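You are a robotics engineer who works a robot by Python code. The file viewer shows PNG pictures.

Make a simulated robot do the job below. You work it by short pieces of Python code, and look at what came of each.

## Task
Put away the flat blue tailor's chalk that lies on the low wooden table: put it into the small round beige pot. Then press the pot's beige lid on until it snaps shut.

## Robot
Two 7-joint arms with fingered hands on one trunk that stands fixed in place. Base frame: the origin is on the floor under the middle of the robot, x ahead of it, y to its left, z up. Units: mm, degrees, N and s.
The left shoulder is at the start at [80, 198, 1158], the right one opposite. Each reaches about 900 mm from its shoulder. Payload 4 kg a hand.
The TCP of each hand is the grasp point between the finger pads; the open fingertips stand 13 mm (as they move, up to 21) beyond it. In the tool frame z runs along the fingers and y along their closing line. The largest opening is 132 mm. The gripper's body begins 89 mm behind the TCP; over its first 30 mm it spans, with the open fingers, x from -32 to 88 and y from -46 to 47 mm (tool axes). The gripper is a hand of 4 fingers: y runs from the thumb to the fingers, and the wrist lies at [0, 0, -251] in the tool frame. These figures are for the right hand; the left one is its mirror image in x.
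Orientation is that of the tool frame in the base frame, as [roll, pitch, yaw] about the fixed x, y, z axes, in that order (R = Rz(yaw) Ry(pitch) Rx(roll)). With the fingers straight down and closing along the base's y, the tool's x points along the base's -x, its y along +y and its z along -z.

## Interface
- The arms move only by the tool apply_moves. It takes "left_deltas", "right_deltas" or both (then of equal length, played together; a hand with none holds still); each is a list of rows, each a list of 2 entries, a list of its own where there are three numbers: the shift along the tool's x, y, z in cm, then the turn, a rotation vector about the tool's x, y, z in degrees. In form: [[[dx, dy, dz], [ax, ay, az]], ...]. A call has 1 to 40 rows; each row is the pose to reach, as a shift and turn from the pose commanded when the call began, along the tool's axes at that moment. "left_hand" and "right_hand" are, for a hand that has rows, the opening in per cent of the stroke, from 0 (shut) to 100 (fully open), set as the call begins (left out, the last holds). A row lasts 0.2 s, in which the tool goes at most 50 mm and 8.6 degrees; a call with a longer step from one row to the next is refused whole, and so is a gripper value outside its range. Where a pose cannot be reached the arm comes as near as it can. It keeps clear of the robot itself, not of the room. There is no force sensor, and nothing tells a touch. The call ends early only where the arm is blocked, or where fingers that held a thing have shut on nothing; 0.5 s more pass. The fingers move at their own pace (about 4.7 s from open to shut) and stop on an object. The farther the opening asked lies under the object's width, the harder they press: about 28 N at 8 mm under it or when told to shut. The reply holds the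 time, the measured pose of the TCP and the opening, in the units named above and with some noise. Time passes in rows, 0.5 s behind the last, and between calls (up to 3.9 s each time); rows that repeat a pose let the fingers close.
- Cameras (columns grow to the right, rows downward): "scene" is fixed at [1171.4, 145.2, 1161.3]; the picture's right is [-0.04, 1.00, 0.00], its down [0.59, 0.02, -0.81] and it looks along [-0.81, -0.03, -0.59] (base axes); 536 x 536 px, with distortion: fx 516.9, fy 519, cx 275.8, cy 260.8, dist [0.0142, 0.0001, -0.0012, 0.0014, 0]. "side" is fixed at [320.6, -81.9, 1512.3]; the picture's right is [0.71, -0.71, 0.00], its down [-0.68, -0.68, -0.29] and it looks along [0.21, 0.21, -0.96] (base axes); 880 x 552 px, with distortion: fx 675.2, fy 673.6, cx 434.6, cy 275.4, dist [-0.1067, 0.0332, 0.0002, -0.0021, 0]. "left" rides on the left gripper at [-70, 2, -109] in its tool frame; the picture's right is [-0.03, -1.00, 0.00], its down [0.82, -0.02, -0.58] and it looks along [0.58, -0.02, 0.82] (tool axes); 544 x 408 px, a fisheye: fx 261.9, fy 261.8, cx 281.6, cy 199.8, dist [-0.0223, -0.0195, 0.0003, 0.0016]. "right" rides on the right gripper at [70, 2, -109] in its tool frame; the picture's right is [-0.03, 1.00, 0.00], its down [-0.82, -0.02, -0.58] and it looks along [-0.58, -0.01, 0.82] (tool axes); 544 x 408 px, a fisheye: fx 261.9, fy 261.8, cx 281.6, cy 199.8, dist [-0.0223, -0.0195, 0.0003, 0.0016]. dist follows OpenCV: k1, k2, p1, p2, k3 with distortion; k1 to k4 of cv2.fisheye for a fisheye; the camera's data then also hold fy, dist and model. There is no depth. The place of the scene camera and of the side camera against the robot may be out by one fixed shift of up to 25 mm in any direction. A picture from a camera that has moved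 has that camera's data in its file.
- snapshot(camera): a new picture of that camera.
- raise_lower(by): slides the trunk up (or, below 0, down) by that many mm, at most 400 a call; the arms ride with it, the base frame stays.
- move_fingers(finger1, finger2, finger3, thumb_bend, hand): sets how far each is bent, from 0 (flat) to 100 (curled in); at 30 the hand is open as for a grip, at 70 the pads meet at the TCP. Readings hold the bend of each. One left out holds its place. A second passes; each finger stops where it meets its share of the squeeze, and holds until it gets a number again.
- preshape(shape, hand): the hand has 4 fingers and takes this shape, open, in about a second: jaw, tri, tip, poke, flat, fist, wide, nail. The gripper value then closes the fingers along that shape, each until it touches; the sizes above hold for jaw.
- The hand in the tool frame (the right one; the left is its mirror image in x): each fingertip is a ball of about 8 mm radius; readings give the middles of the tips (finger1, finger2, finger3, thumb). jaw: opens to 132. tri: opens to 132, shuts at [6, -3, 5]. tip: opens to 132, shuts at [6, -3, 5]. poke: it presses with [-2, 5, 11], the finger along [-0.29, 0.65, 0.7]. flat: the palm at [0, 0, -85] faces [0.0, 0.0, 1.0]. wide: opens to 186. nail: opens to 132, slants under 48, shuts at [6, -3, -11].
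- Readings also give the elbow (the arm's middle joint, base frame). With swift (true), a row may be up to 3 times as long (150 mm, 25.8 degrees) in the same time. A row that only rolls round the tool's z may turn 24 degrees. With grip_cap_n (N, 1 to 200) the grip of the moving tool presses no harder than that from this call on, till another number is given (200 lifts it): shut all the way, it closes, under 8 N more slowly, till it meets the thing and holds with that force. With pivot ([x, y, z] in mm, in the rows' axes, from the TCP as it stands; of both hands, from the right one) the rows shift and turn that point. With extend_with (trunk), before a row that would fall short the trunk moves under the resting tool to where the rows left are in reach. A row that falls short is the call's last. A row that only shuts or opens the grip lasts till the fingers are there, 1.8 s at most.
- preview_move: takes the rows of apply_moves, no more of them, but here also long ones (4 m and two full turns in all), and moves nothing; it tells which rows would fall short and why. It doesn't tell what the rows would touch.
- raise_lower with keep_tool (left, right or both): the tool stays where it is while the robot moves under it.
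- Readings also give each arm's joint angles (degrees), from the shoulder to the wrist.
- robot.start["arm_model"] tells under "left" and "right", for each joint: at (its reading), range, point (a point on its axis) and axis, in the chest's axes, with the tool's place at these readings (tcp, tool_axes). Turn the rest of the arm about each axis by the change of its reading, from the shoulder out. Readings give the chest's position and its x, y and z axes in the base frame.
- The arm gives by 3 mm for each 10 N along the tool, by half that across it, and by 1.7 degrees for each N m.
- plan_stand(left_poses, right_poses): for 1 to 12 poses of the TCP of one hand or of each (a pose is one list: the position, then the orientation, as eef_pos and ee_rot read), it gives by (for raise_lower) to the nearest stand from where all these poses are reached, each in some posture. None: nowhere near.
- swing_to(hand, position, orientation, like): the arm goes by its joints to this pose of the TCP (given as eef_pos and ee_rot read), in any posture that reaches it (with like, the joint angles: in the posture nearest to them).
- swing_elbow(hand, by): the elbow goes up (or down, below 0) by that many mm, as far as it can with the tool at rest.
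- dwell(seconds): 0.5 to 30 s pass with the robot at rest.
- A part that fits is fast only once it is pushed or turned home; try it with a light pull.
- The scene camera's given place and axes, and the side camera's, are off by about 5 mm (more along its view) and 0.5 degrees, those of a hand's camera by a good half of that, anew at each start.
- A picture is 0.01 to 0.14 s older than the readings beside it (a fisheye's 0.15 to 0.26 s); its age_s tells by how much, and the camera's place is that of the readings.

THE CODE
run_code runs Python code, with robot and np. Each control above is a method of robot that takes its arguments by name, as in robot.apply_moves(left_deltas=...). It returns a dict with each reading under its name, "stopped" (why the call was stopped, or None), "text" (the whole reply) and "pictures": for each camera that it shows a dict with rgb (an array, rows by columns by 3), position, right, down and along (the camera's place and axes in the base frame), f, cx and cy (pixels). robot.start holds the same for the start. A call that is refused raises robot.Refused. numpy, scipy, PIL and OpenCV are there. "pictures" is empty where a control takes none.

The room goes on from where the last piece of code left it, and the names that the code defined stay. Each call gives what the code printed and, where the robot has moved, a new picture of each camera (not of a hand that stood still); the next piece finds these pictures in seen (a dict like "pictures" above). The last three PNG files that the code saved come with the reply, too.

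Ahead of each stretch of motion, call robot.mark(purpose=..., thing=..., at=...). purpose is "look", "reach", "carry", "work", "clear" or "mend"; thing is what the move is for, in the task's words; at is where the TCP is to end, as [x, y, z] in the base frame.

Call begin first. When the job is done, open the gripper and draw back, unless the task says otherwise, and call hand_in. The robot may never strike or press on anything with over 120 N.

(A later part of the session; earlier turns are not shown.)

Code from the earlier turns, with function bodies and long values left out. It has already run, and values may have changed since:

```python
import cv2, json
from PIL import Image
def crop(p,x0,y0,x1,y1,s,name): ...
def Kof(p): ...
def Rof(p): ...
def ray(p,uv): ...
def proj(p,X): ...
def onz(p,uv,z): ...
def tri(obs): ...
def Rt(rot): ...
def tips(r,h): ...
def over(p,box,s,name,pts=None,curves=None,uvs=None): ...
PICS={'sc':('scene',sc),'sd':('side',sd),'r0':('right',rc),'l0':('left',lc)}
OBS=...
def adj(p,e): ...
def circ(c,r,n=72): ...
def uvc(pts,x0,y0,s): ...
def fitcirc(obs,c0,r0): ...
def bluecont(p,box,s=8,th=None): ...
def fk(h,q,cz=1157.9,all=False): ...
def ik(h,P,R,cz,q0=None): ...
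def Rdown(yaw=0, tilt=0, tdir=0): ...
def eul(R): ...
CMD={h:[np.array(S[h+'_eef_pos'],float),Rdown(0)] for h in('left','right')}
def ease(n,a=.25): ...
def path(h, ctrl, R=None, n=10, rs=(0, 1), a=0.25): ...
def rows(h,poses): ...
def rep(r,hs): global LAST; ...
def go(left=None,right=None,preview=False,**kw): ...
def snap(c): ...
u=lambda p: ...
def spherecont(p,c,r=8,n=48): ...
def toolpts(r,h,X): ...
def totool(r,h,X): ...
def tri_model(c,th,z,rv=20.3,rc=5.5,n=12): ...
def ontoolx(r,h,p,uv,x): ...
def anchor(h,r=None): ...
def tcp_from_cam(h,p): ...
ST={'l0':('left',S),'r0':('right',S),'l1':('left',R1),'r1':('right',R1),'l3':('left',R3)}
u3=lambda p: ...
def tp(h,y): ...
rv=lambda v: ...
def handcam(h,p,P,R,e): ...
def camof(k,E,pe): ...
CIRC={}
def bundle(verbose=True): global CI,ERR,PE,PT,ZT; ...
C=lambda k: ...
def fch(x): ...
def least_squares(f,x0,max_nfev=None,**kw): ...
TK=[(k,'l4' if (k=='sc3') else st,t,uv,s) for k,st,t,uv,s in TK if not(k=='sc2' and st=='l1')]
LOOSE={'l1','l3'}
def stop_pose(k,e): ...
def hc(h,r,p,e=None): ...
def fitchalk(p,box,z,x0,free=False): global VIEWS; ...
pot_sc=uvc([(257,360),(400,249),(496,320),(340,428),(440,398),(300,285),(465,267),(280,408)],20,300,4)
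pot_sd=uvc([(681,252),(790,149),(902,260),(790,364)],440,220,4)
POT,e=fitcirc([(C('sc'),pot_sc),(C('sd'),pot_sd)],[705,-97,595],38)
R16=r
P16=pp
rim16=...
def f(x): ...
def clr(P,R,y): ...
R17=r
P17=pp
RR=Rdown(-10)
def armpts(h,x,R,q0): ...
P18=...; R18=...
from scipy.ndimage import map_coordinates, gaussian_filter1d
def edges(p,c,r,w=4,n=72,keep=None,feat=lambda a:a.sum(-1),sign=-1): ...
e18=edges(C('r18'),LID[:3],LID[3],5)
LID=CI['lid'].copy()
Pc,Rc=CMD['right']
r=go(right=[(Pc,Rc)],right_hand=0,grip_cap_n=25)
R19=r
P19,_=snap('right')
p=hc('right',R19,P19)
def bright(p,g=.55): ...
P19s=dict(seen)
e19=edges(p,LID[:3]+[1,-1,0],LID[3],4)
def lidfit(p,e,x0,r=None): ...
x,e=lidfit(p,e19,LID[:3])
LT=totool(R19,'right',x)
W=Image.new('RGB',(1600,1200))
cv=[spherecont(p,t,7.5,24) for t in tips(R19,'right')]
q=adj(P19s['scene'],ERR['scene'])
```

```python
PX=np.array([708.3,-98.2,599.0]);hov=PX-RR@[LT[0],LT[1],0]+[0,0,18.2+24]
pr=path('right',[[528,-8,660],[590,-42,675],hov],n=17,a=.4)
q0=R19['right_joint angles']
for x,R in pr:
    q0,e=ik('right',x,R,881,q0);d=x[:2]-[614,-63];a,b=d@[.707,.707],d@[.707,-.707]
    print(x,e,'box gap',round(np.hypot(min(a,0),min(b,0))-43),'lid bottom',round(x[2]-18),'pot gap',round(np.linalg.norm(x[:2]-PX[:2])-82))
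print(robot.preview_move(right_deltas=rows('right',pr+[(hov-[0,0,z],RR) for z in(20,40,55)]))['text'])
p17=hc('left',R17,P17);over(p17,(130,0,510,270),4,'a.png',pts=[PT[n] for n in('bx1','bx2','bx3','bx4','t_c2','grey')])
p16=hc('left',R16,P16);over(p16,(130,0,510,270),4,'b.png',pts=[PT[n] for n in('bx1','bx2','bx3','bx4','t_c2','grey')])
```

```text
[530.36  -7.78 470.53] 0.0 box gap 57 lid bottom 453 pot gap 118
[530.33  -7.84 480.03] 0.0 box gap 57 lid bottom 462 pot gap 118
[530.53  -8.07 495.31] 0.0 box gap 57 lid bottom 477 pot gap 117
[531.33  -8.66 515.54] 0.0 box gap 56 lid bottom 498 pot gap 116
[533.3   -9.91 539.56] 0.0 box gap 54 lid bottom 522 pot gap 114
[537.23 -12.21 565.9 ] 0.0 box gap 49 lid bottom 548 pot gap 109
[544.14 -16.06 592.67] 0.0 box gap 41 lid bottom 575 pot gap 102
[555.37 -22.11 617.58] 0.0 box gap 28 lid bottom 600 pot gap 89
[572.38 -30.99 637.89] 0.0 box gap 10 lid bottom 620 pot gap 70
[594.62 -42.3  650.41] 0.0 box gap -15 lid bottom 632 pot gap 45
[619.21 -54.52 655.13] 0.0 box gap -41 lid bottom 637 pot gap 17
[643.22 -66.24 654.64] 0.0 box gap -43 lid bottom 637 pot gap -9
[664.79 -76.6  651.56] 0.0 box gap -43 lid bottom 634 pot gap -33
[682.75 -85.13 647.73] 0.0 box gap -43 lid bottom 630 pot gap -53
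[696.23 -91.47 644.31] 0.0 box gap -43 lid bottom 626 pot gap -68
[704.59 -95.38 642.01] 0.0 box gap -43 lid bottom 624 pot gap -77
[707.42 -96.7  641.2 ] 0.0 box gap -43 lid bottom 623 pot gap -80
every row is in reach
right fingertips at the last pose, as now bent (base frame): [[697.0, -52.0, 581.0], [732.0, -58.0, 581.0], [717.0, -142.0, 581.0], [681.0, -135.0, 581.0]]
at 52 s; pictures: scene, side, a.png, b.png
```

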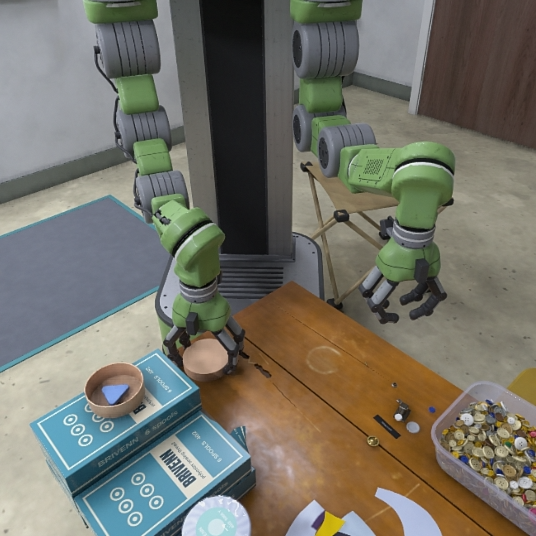

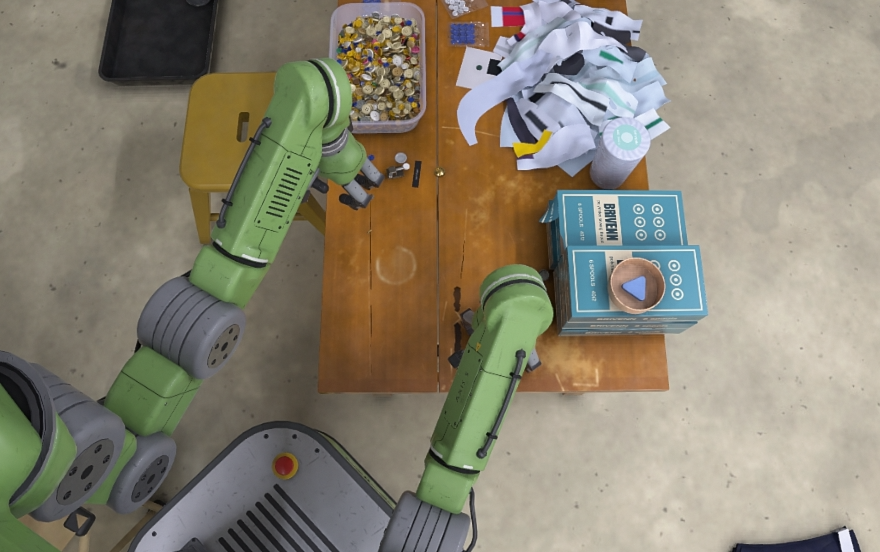

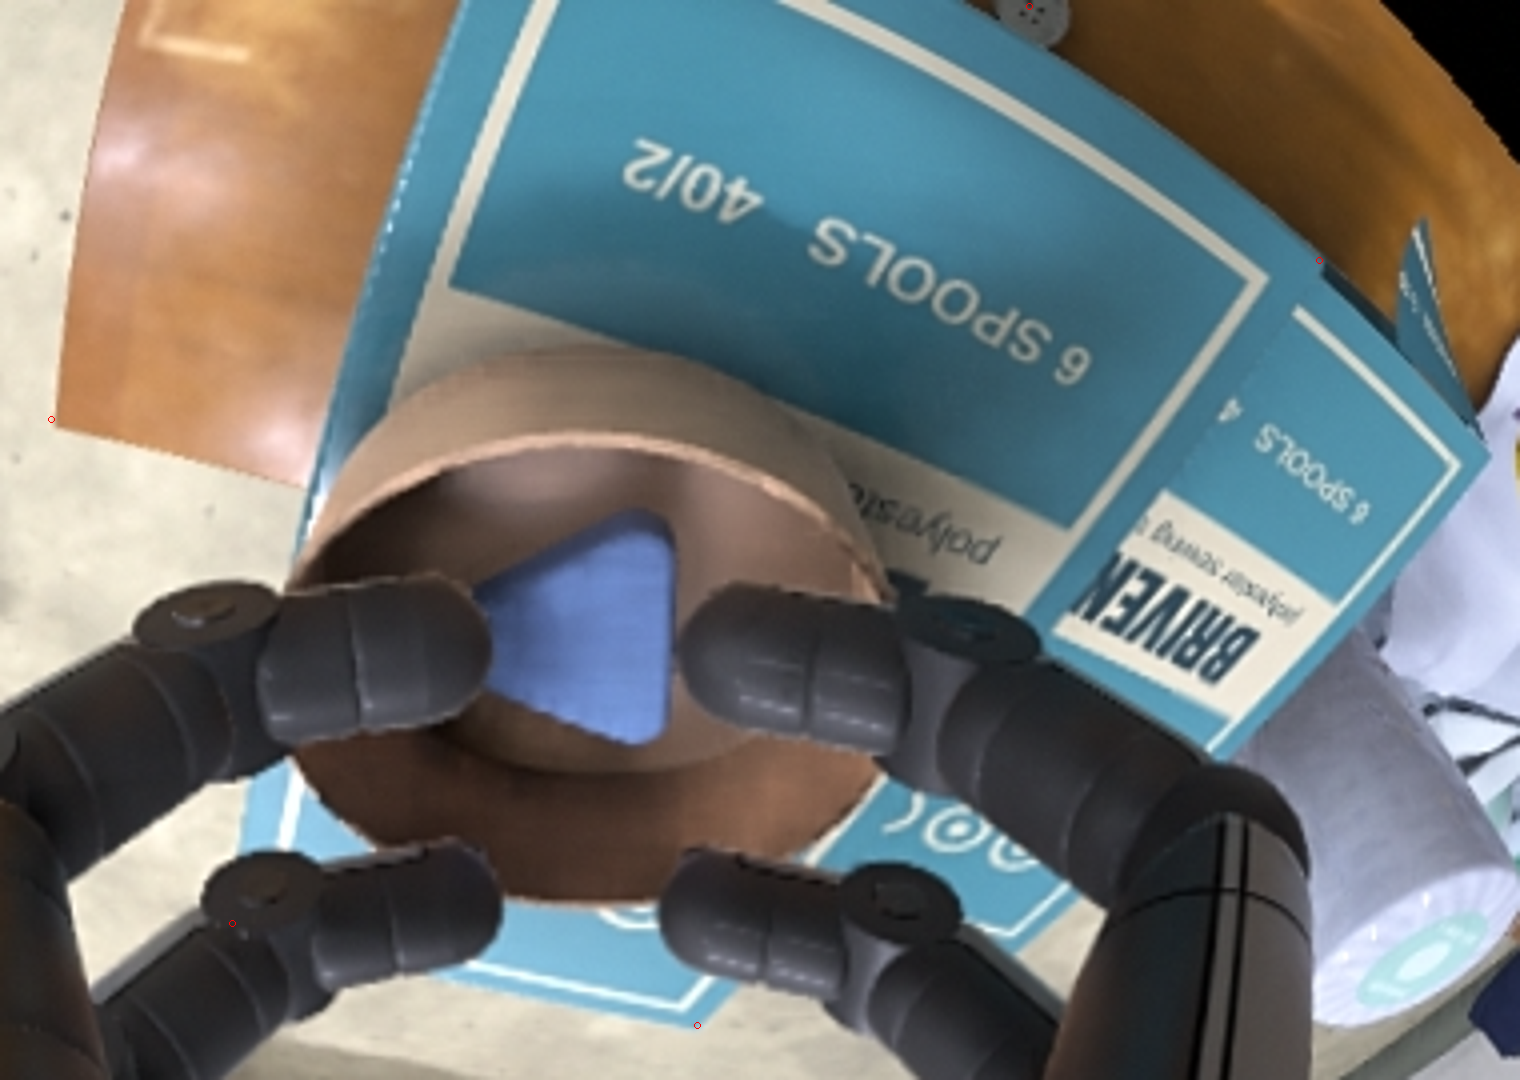

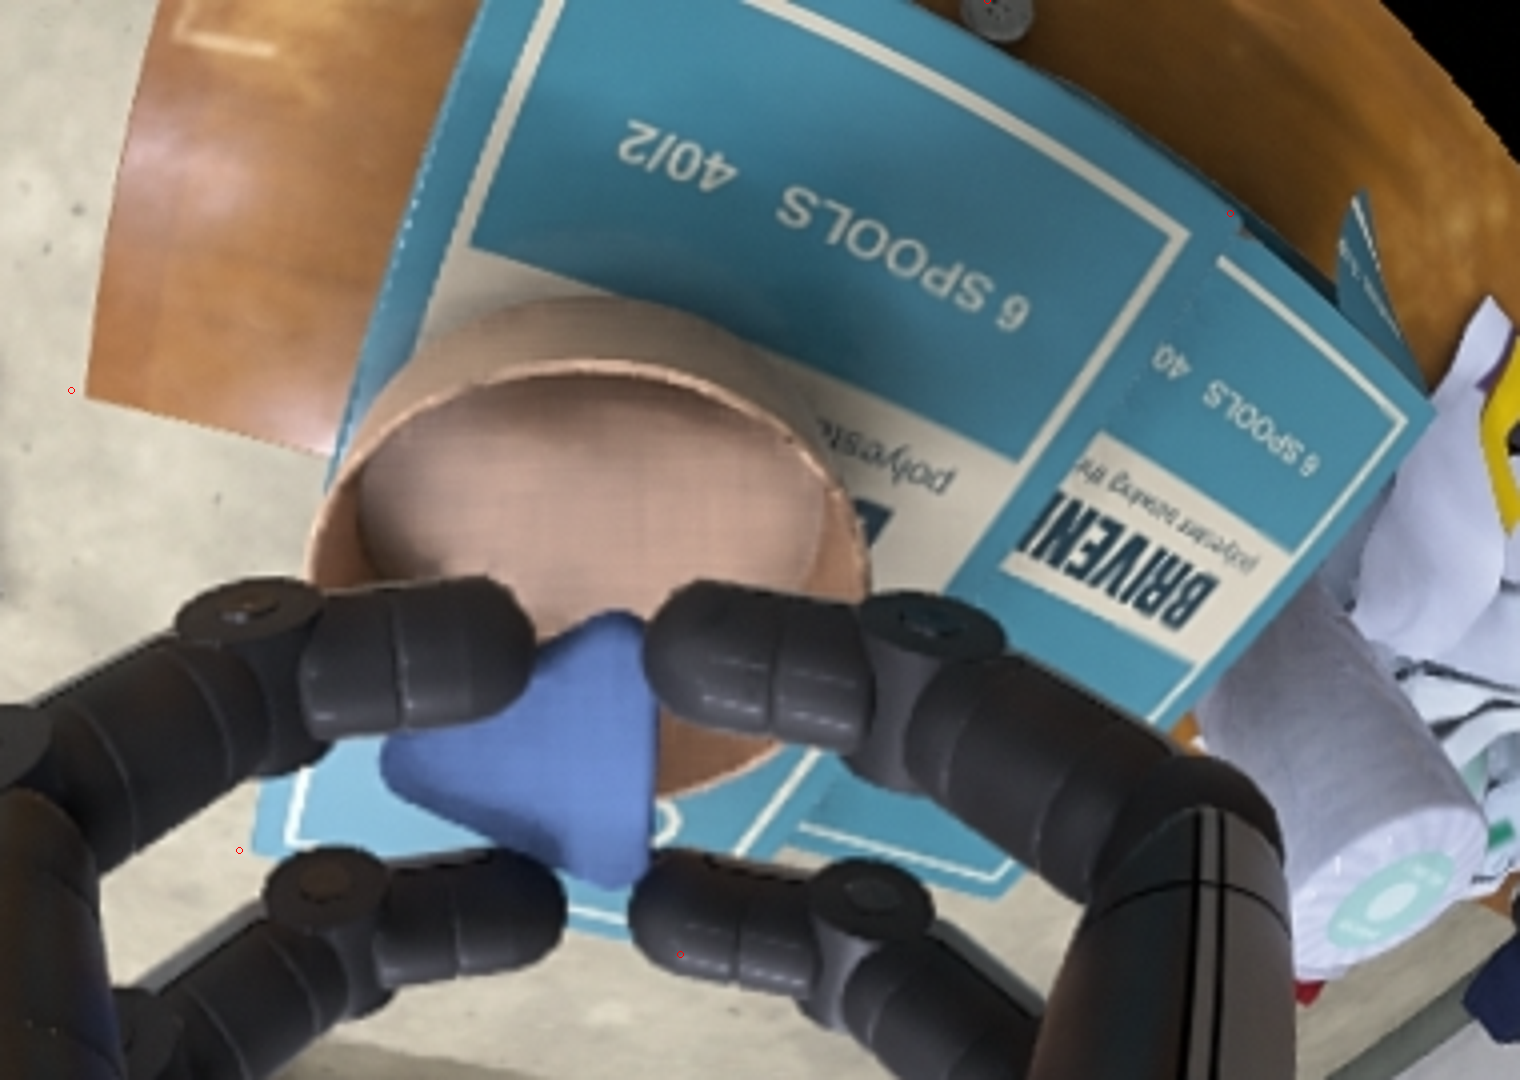

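```python
robot.mark(purpose='carry',thing="the pot's beige lid",at=[707,-97,600])
r=go(right=pr,grip_cap_n=10);R20=r
P20,_=snap('right');p=hc('right',R20,P20)
over(p,(110,0,490,300),4,'a.png',curves=[circ(toolpts(R20,'right',LT),LID[3]),circ(PX,39)])
```

```text
t 56.3 stopped None chest [3.4, 1.1, 881.2]
right pos [706.9, -96.0, 642.0] err [-0.52  0.7   0.8 ] roterr [-0.08  0.12  0.2 ] open 70.8
  tips [[17.7, 42.6, 5.3], [-17.8, 42.1, 5.3], [-17.9, -43.5, 5.4], [19.1, -44.4, 5.5]] bend [49.0, 50.0, 48.0, 48.0] q [-9.2, 72.3, 7.9, 27.5, 127.8, 137.5, 56.9]
at 56 s; pictures: scene, right, side, a.png
```

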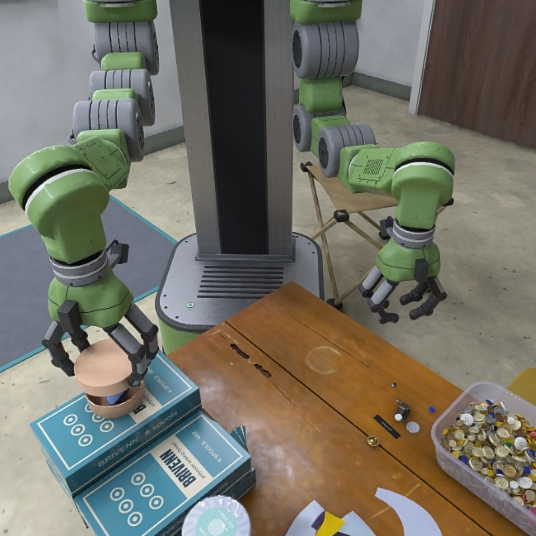

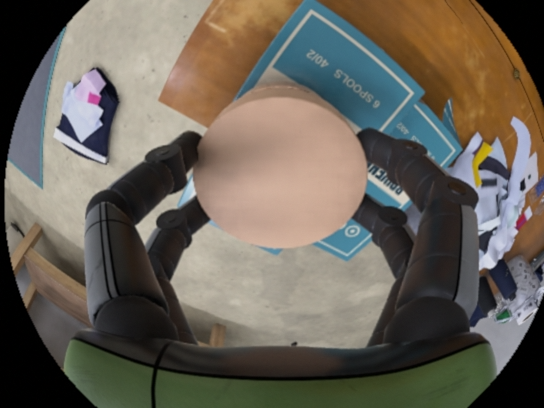

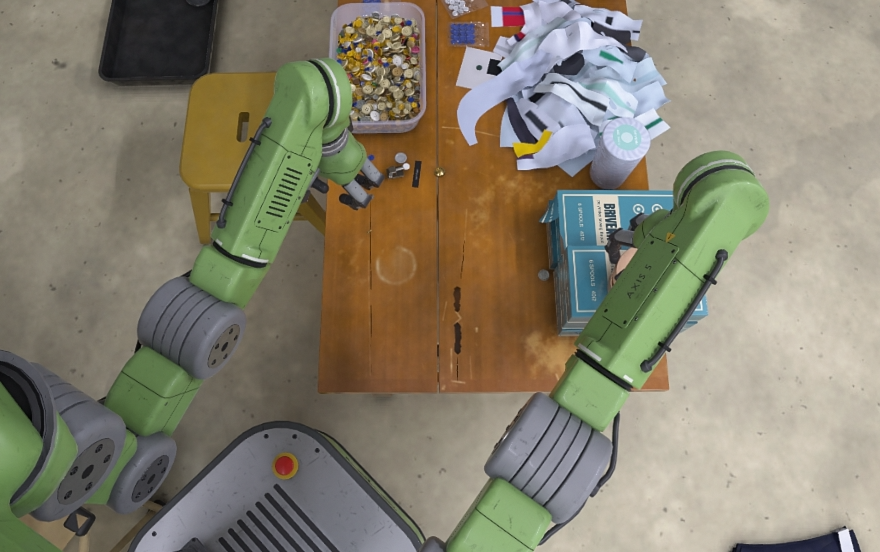

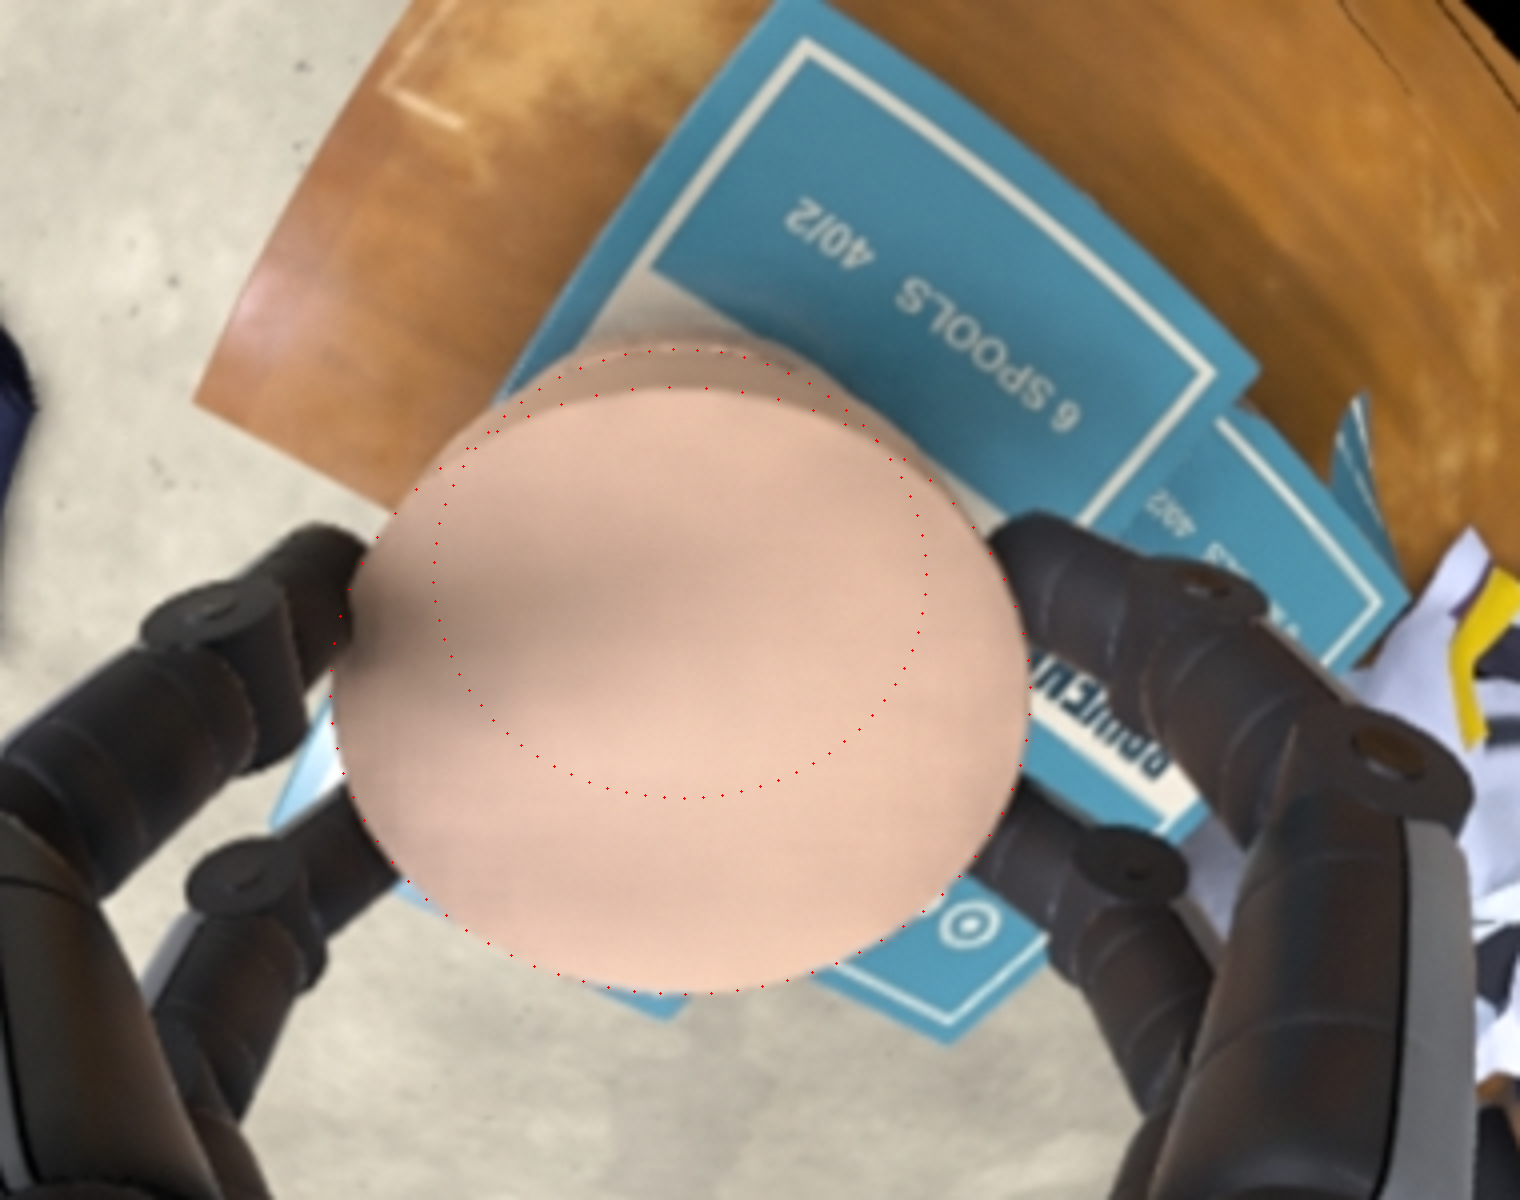

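```python
P20s=dict(seen)
for k,h,r_,pp in(('l16','left',R16,P16),('l17','left',R17,P17),('r20','right',R20,P20),('r19','right',R19,P19)):
    PICS[k]=(h,pp);ST[k]=(h,r_);PE[k]=np.zeros(6);LOOSE.add(k)
LOOSE.discard('r19')
ul=lambda q:tuple(uvc(q,130,0,4));ur=lambda q:tuple(uvc(q,110,0,4));us=lambda q:tuple(uvc(q,20,300,4));ud=lambda q:tuple(uvc(q,440,220,4))
OBS['t_c2'].update(l16=ul((86,397)),l17=ul((55,425)),r20=ur((192,402)))
OBS['bx3'].update(r20=ur((1262,365)));OBS['bx4'].update(l17=ul((699,1028)),r20=ur((668,1022)));OBS['bx2'].update(l16=ul((251,853)))
OBS['grey'].update(l16=ul((996,9)),l17=ul((1033,14)),r19=tuple(uvc((929,976),110,60,4)))
OBS['t_b1b']['r19']=tuple(uvc((1204,254),110,60,4));OBS['t_b1a']['r19']=tuple(uvc((913,8),110,60,4))
OBS['w1']={'sc':us((545,213)),'sd':ud((550,364)),'r20':ur((806,47))}
OBS['w3']={'sc':us((686,352)),'sd':ud((534,124)),'r20':ur((1208,373)),'l16':ul((1181,235)),'l17':ul((1258,279))}
OBS['w2']={'sc':us((73,497)),'sd':ud((1048,357)),'l16':ul((290,838))}
OBS['w4']={'sc':us((196,675)),'sd':ud((1019,121)),'l17':ul((683,1006))}
OBS['k1']={'sd':ud((679,359)),'r20':ur((650,270)),'l16':ul((470,246)),'l17':ul((448,287))}
OBS['k3']={'sc':us((568,421)),'sd':ud((660,127)),'l16':ul((1016,464)),'l17':ul((1069,530))}
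OBS['v3']={'sc':us((888,626)),'r20':ur((1378,603)),'l16':ul((1402,421)),'l17':ul((1456,464))}
OBS['v4']={'r20':ur((948,1021)),'l16':ul((991,881)),'l17':ul((1020,932))}
rim17=uvc([(300,572),(350,512),(420,466),(500,439),(585,431),(680,441),(760,470),(830,520),(880,585),(870,795),(820,843),(640,905),(570,908),(510,904),(355,838),(305,785)],130,0,4)
CIRC['pot']=(POT,{'l16':rim16,'l17':rim17})
e20=edges(p,toolpts(R20,'right',LT),LID[3],2.5,keep=lambda uv,a:not(140<a<200))
bundle()
print('pot from fixed',fitcirc([(C('sc'),pot_sc),(C('sd'),pot_sd)],[705,-97,595],38))
p=C('r20');P,R=stop_pose('r20',PE['r20']);print('tcp in picture',P,eul(R),'lid',P+R@LT,'fk',fk('right',R20['right_joint angles'],R20['chest position'][2])[0],tcp_from_cam('right',P20))
print([PT[n] for n in('w1','w2','w3','w4','k1','k3')])
PO=CI['pot'];L=toolpts(R20,'right',LT)
over(p,(200,60,360,160),9,'a.png',curves=[circ([*PO[:2],572],PO[3])])
q=adj(P20s['scene'],ERR['scene']);over(q,(55,320,165,430),10,'b.png',curves=[circ(PO[:3],PO[3]),circ([*PO[:2],572],PO[3]),circ(L,LID[3]),circ(L-[0,0,20],LID[3])])
over(C('l17'),(180,70,380,250),6,'c.png',curves=[circ(PO[:3],PO[3]),circ([*PO[:2],572],PO[3])])
```

```text
cost 129.56779533221095 ZT 449.297727007108 shift [  2.41  -0.99 -10.45]
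{'scene': array([ 0.05, 12.51,  5.67,  0.19, -0.24,  0.4 ]), 'side': array([ 3.28,  2.55,  8.57, -0.07, -0.23,  0.2 ]), 'right': array([-4.5 , -0.26,  0.43,  0.37, -0.14, -0.23]), 'left': array([ 0.51, -3.15, -0.55,  0.08,  0.26, -0.05])}
{'l0': array([ 0.41, -1.51, -0.29, -0.03, -0.01, -0.12]), 'r0': array([ 0.38,  1.28,  0.59,  0.05,  0.03, -0.02]), 'l1': array([ 0.74, -0.26, -0.68,  0.08, -0.  ,  0.09]), 'r1': array([-0.12, -0.86,  0.71, -0.05, -0.  , -0.01]), 'l3': array([-0.49,  0.23,  1.61,  0.05,  0.08,  0.04]), 'l4': array([-0.13,  0.49, -0.39,  0.06, -0.07,  0.1 ]), 'r18': array([ 0.  , -0.05,  0.34, -0.09,  0.01,  0.05]), 'l16': array([-0.44, -0.61,  0.35, -0.03,  0.1 , -0.04]), 'l17': array([ 0.04,  0.06, -0.05, -0.08,  0.06, -0.08]), 'r20': array([ 0.22, -0.14, -0.3 , -0.03,  0.04,  0.01]), 'r19': array([-0.57,  0.62, -0.73, -0.08, -0.07,  0.01])}
{'lid': array([530.75,  -7.89, 469.85,  42.58]), 'pot': array([706.59, -97.41, 600.74,  38.13])}
sc {'t_corner': [-0.5, -0.1], 't_crack': [-1.1, -0.4], 't_b1': [-0.0, -0.0], 't_b2': [-0.1, -0.1], 'blue': [0.0, 0.1], 'eye': [0.1, -0.1], 'gold': [-0.2, 0.0], 't_label': [-0.1, -0.1], 'bx1': [-0.3, 0.1], 'bx2': [0.2, -0.2], 'bx3': [0.1, -0.3], 'bx4': [-0.6, -0.0], 'knob': [0.1, -0.0], 'gb': [0.1, 0.2], 't_lc': [-0.2, 0.1], 't_lc2': [0.2, 0.1], 't_lc3': [-0.1, 0.3], 't_lc4': [0.3, -0.0], 't_b1a': [0.4, -0.0], 't_b1b': [0.1, 0.4], 'w1': [-0.1, 0.2], 'w3': [-0.3, 0.0], 'w2': [0.3, 0.1], 'w4': [0.2, 0.2], 'k3': [0.5, -0.0], 'v3': [0.0, 0.0]}
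sd {'t_corner': [0.4, 0.0], 't_crack': [-0.2, -0.1], 't_b1': [0.0, -0.2], 't_b2': [0.0, 0.2], 'blue': [0.1, 0.1], 'eye': [0.3, -0.1], 'gold': [-0.4, 0.2], 't_label': [0.0, -0.2], 'bx1': [-0.4, 0.1], 'bx2': [0.2, -0.0], 'bx3': [-0.6, -0.1], 'bx4': [-0.2, 0.1], 't_c2': [-0.3, -0.3], 'grey': [0.7, 0.1], 'knob': [0.1, -0.1], 'gb': [0.0, 0.2], 't_lc': [-0.2, 0.4], 'pin': [-0.4, -0.2], 't_lc2': [-0.1, 0.1], 't_lc3': [0.0, -0.1], 't_lc4': [0.1, 0.1], 't_b1a': [0.1, -0.3], 't_b1b': [-0.2, -0.4], 'w1': [0.3, -0.1], 'w3': [-0.0, -0.0], 'w2': [0.0, 0.5], 'w4': [-0.2, 0.2], 'k1': [0.2, -0.1], 'k3': [0.0, 0.1]}
r0 {'t_corner': [1.4, -0.0], 't_crack': [0.7, 1.3], 't_b1': [0.1, -0.2], 'blue': [0.1, -0.4], 'eye': [-0.2, -0.4], 'bx1': [0.0, 0.3], 'bx2': [-0.8, 0.0], 'bx4': [0.3, -0.0], 't_c2': [-0.8, 1.3], 'grey': [-0.2, -0.3]}
l0 {'t_corner': [-0.4, 0.2], 't_crack': [0.2, 0.7], 't_b1': [0.3, -0.1], 't_b2': [-0.4, -0.2], 'pin': [0.1, -0.4]}
l1 {'blue': [0.0, 0.1], 'eye': [0.0, 0.1], 'knob': [-0.1, -0.3], 'gb': [-0.2, -0.3], 't_lc': [0.3, 0.5], 'pin': [-0.0, -0.0]}
l3 {'gold': [0.1, 0.1], 'knob': [-0.0, 0.3], 'gb': [-0.1, 0.1], 't_lc': [0.0, -0.2], 'pin': [0.0, -0.1], 't_lc2': [-0.0, -0.2], 't_lc3': [-0.0, -0.1], 't_lc4': [0.0, 0.1]}
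l4 {'gold': [0.1, -0.0], 'knob': [0.1, -0.1], 'gb': [0.2, 0.3], 't_lc': [-0.2, 0.1], 'pin': [-0.0, -0.1], 't_lc2': [-0.1, 0.1], 't_lc3': [0.1, -0.0], 't_lc4': [-0.1, -0.2]}
r18 {'gold': [-0.4, 0.3], 'grey': [0.6, -0.1], 't_b1a': [-1.1, -0.2], 't_b1b': [0.3, 0.2]}
l16 {'bx2': [0.3, -0.1], 't_c2': [-0.4, -0.3], 'grey': [0.2, 0.5], 'w3': [-0.2, 0.0], 'w2': [0.1, 0.2], 'k1': [-0.3, -0.1], 'k3': [0.1, -0.1], 'v3': [-0.0, 0.2], 'v4': [0.3, -0.2]}
l17 {'bx4': [0.2, 0.0], 't_c2': [0.3, 0.0], 'grey': [-0.4, -0.6], 'w3': [0.2, -0.2], 'w4': [-0.1, 0.2], 'k1': [0.3, 0.0], 'k3': [-0.2, 0.2], 'v3': [0.2, -0.0], 'v4': [-1.6, 0.1]}
r20 {'bx3': [-0.4, 0.3], 'bx4': [-0.0, -0.1], 't_c2': [-0.0, -0.1], 'w1': [0.1, -0.2], 'w3': [0.1, 0.2], 'k1': [-0.1, -0.1], 'v3': [-0.1, -0.2], 'v4': [0.5, 0.1]}
r19 {'grey': [0.1, 0.2], 't_b1a': [0.4, 0.1], 't_b1b': [-0.5, -0.3]}
tips scr0 [[0.2, -0.5], [0.1, 0.1], [-0.3, -0.3], [-0.0, -0.2]]
tips scl0 [[0.7, 0.1], [-0.5, 0.2]]
tips sdl0 [[-1.4, -0.9], [-1.5, -0.5]]
tips sdr0 [[1.1, 0.8], [0.8, 0.2]]
tips l1l1 [[0.3, 0.5], [0.4, 0.2], [-0.6, -0.2], [-0.5, 0.2]]
tips l3l3 [[0.0, -0.0], [0.1, 0.3], [-0.1, -0.1], [0.5, -0.2]]
tips sc2r1 [[-0.0, -0.3], [0.0, 0.3], [0.6, 0.2], [0.3, 0.5]]
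tips sc3l4 [[-0.1, -0.5], [0.0, -0.3], [0.0, -0.0]]
tips l4l4 [[-0.2, -0.2], [-0.1, 0.1], [-0.3, -0.3], [0.3, -0.4]]
tips r18r18 [[-0.3, 0.5], [0.1, -1.3], [-0.2, -0.4], [0.1, 1.2]]
circ lidr18 [np.float64(-0.01), np.float64(0.34)]
circ lidsc [np.float64(-0.03), np.float64(0.29)]
circ lidsd [np.float64(-0.03), np.float64(0.33)]
circ lidr0 [np.float64(0.32), np.float64(0.66)]
circ potl16 [np.float64(-0.01), np.float64(0.19)]
circ potl17 [np.float64(-0.02), np.float64(0.38)]
pot from fixed (array([707.84, -98.23, 599.11,  39.37]), np.float64(0.42673087339224003))
tcp in picture [707.57 -96.41 641.1 ] [-179.80510240320285, -0.19454840759196992, 170.23007966453446] lid [708.46 -97.91 642.91] fk [705.73 -96.74 644.28] (array([708.07, -94.61, 642.91]), array([-179.84,   -0.16,  170.16]))
[array([626.25, -62.56, 573.76]), array([ 756.12, -190.9 ,  571.6 ]), array([690.21,   1.92, 572.61]), array([ 819.34, -126.29,  572.42]), array([660.34, -94.36, 573.87]), array([721.85, -32.2 , 573.51])]
at 56 s; pictures: a.png, b.png, c.png
```

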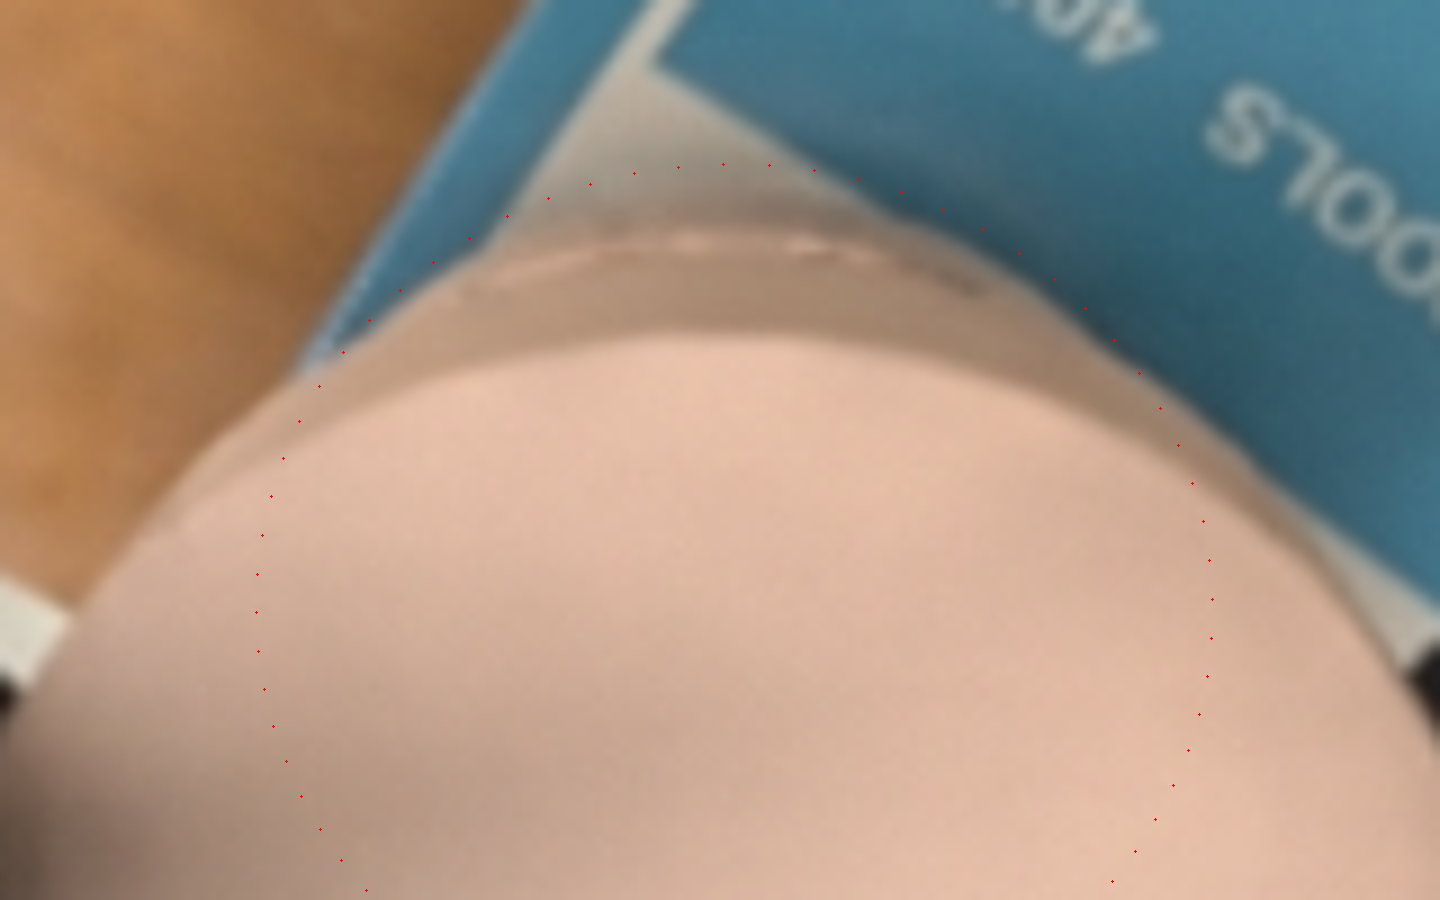

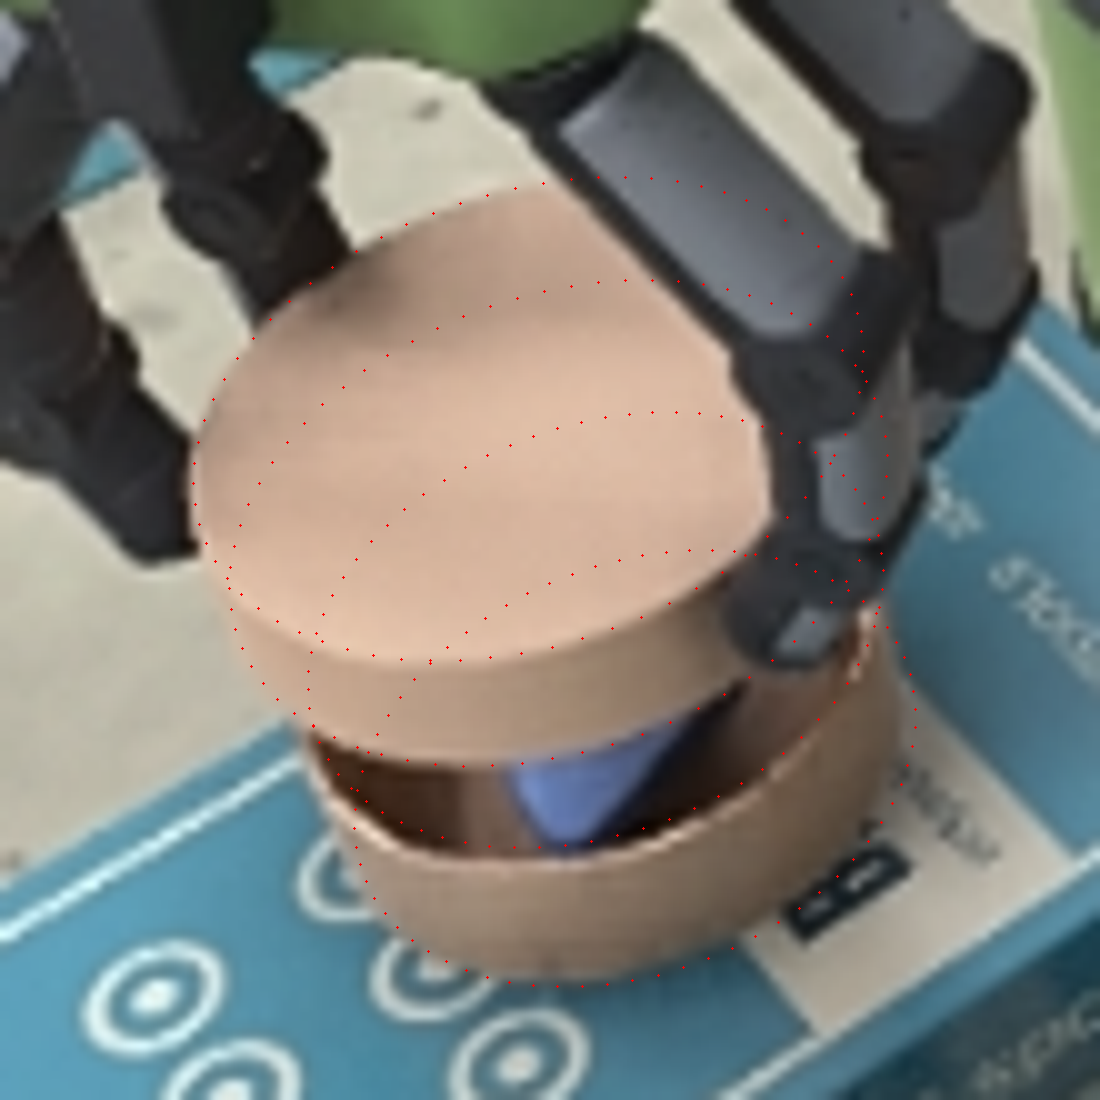

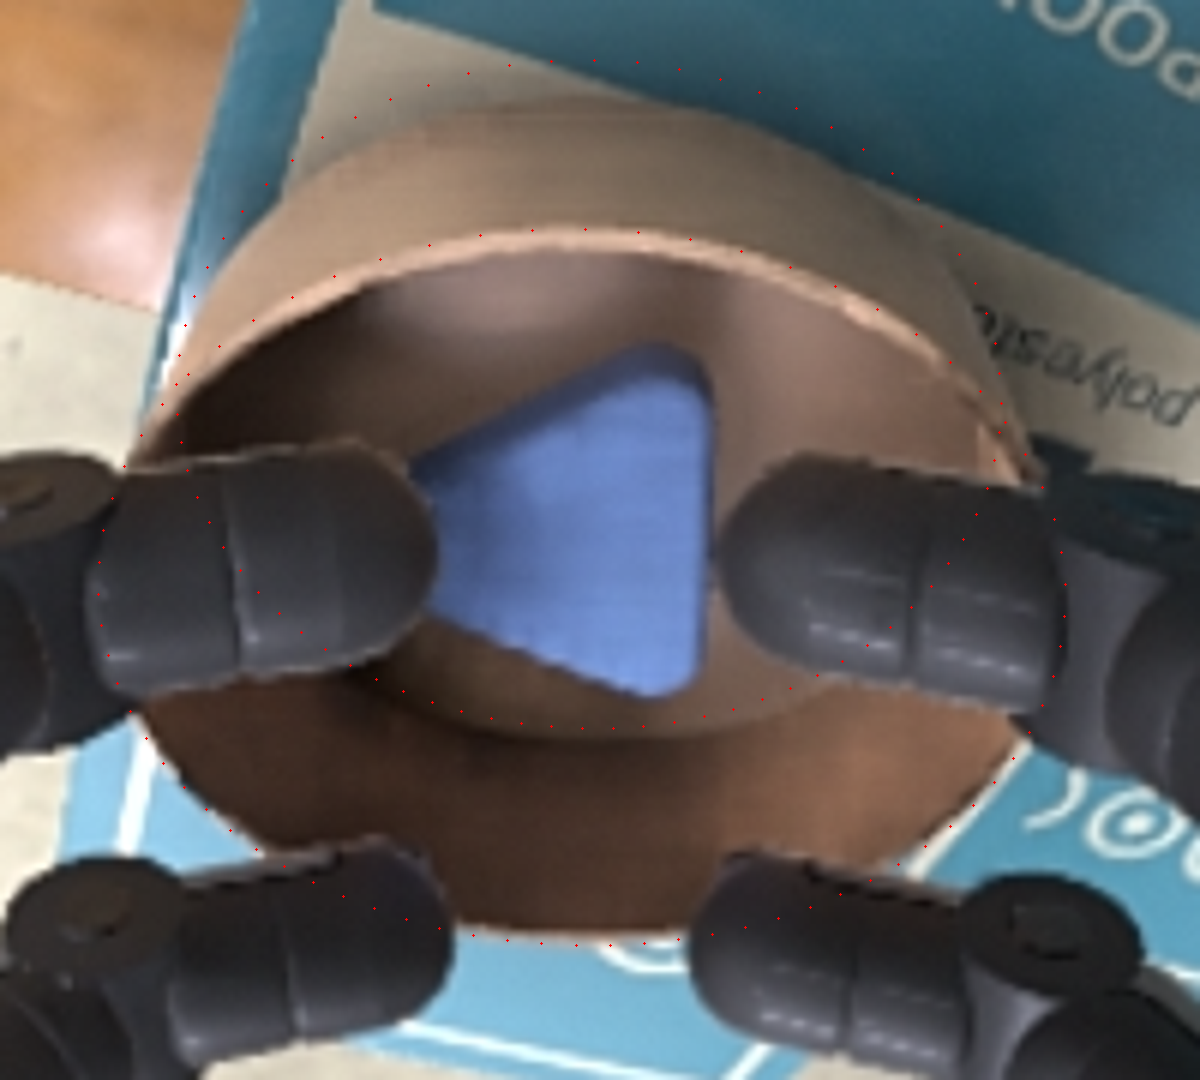

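```python
PO=np.array([707.9,-98.1,599.0,38.7])
Pc,Rc=CMD['right']
r=go(right=path('right',[Pc+[-.2,-.1,-21.5]],n=5,a=.5));R21=r
P21,_=snap('right');S21,_=snap('scene')
# pose of the hand camera from the box print, by direct alignment with picture r20
ref=C('r20');gx,gy=np.meshgrid(np.arange(4,104,1.),np.arange(3,50,1.))
BX=np.c_[614.5+.707*(gx+gy).ravel(),-62.6+.707*(gx-gy).ravel(),np.full(gx.size,573.3)]
def gray(p,s): return cv2.GaussianBlur(p['rgb'][...,0].astype(np.float32),(0,0),s)-cv2.GaussianBlur(p['rgb'][...,0].astype(np.float32),(0,0),8)
def samp(G,uv): return map_coordinates(G,[uv[:,1],uv[:,0]],order=1,mode='nearest')
def locate(r,pp):
    P0_,R0_=np.array(r['right_eef_pos']),stop_pose('r20',PE['r20'])[1]
    cam=lambda x:handcam('right',pp,P0_+x,R0_,ERR['right'])
    uv=proj(cam(np.zeros(3)),BX);ur_=proj(ref,BX);ok=(uv[:,1]>6)&(ur_[:,1]>4)&(uv[:,1]<120)&(ur_[:,1]<120)&(np.linalg.norm(BX[:,:2]-PO[:2],axis=1)>52)
    x=np.zeros(3)
    for s_ in(3,1):
        a=samp(gray(ref,s_),ur_[ok]);a=(a-a.mean())/a.std();G=gray(pp,s_)
        def f(x): b=samp(G,proj(cam(x),BX[ok])).astype(float);return (b-b.mean())/b.std()-a
        for it in range(12):
            r0=f(x);J=np.array([(f(x+.1*e)-f(x-.1*e))/.2 for e in np.eye(3)]).T;x=x-np.linalg.lstsq(J,r0,rcond=None)[0]
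    return P0_+x,R0_,cam(x),np.std(f(x))
def lidstate(r,pp,ss,name='b.png'):
    P,R,p,e=locate(r,pp);L=P+R@LT
    ee=edges(p,L,LID[3],3,keep=lambda uv,a:abs(uv[0]-280)<75);x,e2=lidfit(p,ee,L)
    print('hand picture: tcp',P,round(e,2),'lid',x,round(e2,2),'lid in tool',(x-P)@R)
    q=adj(ss,ERR['scene']);L=toolpts(r,'right',(x-P)@R);print('lid by reading',L)
    over(q,(55,330,165,430),10,name,curves=[circ(L,LID[3]),circ(L-[0,0,20],LID[3])[np.r_[-24:12]],circ([*PO[:2],573],PO[3])[np.r_[-24:12]]])
    return p
lidstate(R20,P20,P20s['scene'],None)
p=lidstate(R21,P21,S21)
```

```text
t 57.6 stopped None chest [3.4, 1.0, 881.2]
right pos [707.6, -95.0, 621.2] err [0.38 1.8  1.5 ] roterr [-0.08  0.12  0.2 ] open 70.8
  tips [[17.7, 42.6, 5.3], [-17.8, 42.1, 5.3], [-17.9, -43.5, 5.4], [19.1, -44.4, 5.5]] bend [49.0, 50.0, 48.0, 48.0] q [-9.3, 70.5, 6.5, 29.3, 129.5, 135.1, 58.6]
hand picture: tcp [707.57 -96.41 641.1 ] 0.0 lid [708.59 -98.13 642.76] 0.2 lid in tool [-1.29 -1.52 -1.66]
lid by reading [707.92 -97.72 643.66]
hand picture: tcp [706.9  -95.67 620.73] 0.11 lid [707.94 -97.37 622.39] 0.13 lid in tool [-1.3  -1.51 -1.66]
lid by reading [708.63 -96.71 622.86]
at 58 s; pictures: scene, right, side, b.png
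```

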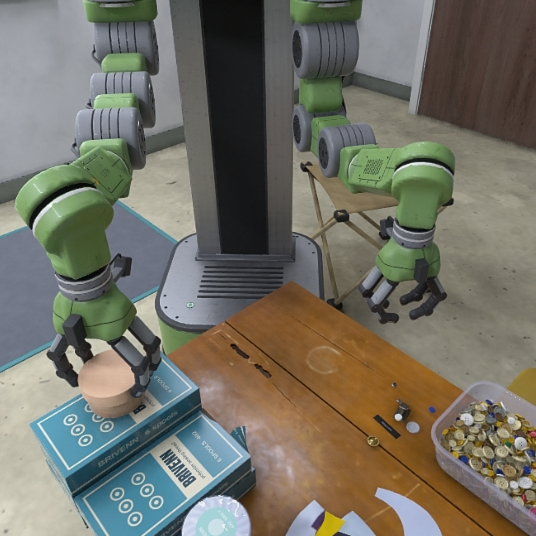

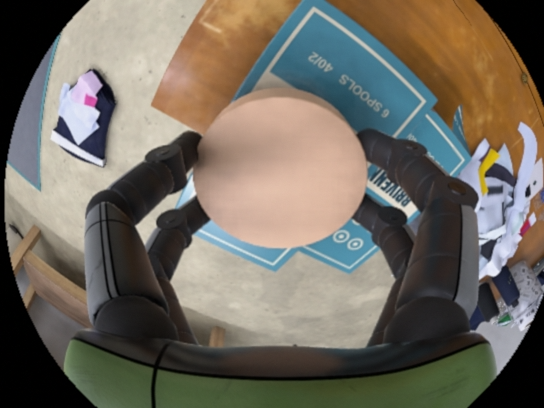

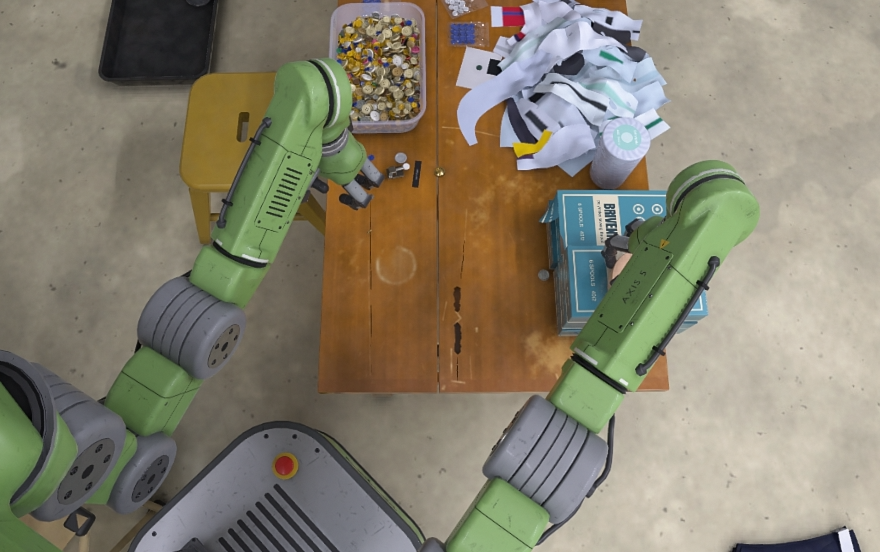

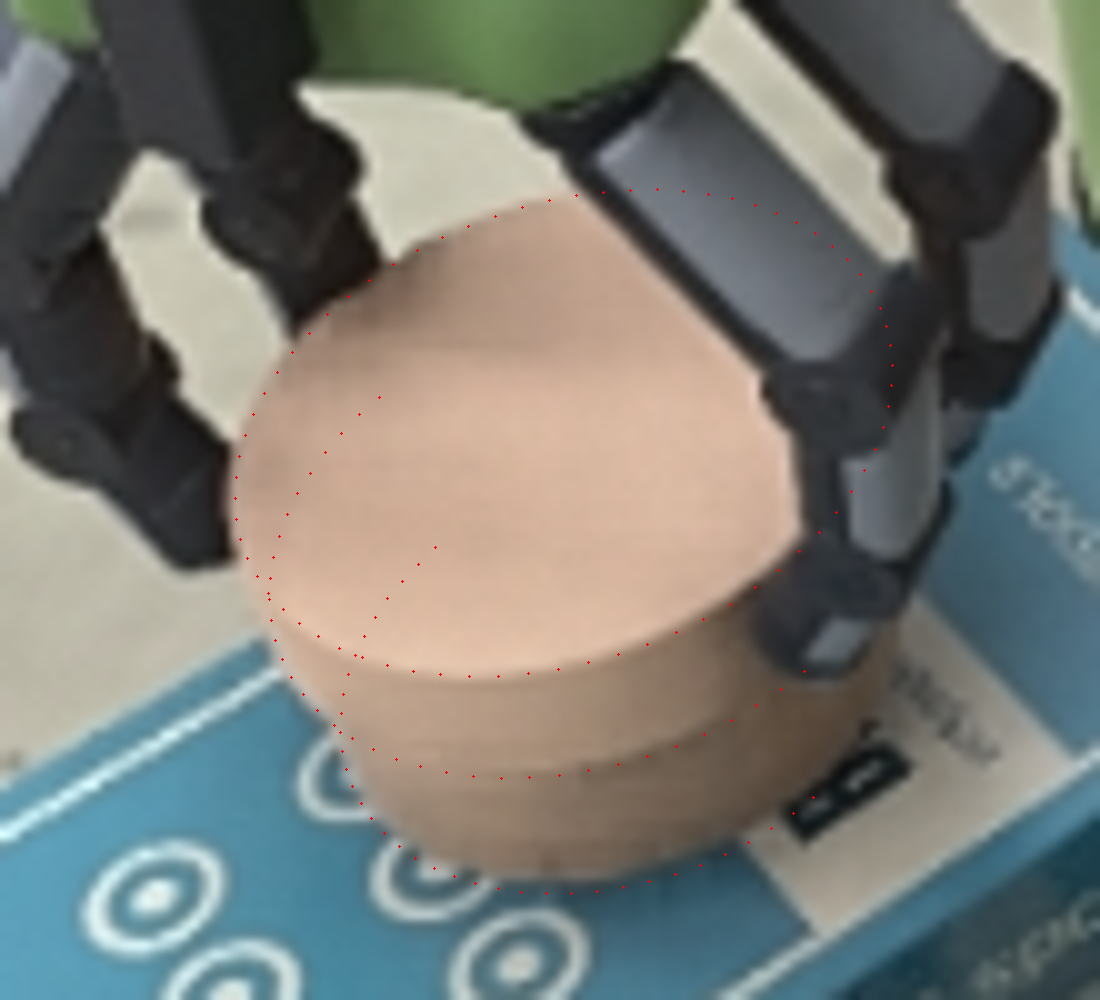

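```python
robot.mark(purpose='work',thing="the pot's beige lid",at=[707,-97,600])
Pc,Rc=CMD['right']
r=go(right=[(Pc+[0,-.7,-z],Rc) for z in(1.5,4.5,8,11.5,13)]);R22=r
P22,_=snap('right');S22,_=snap('scene');p=lidstate(R22,P22,S22)
```

```text
t 59.2 stopped None chest [3.3, 1.1, 881.2]
right pos [708.2, -95.8, 607.9] err [0.98 1.7  1.2 ] roterr [-0.08  0.12  0.2 ] open 70.8
  tips [[17.7, 42.6, 5.3], [-17.8, 42.1, 5.3], [-17.9, -43.5, 5.4], [19.1, -44.4, 5.5]] bend [49.0, 50.0, 48.0, 48.0] q [-9.3, 69.6, 5.5, 30.3, 130.7, 133.3, 59.8]
hand picture: tcp [706.36 -95.98 606.47] 0.16 lid [707.36 -97.67 608.04] 0.22 lid in tool [-1.27 -1.5  -1.57]
lid by reading [709.2  -97.49 609.47]
at 59 s; pictures: scene, right, side, b.png
```

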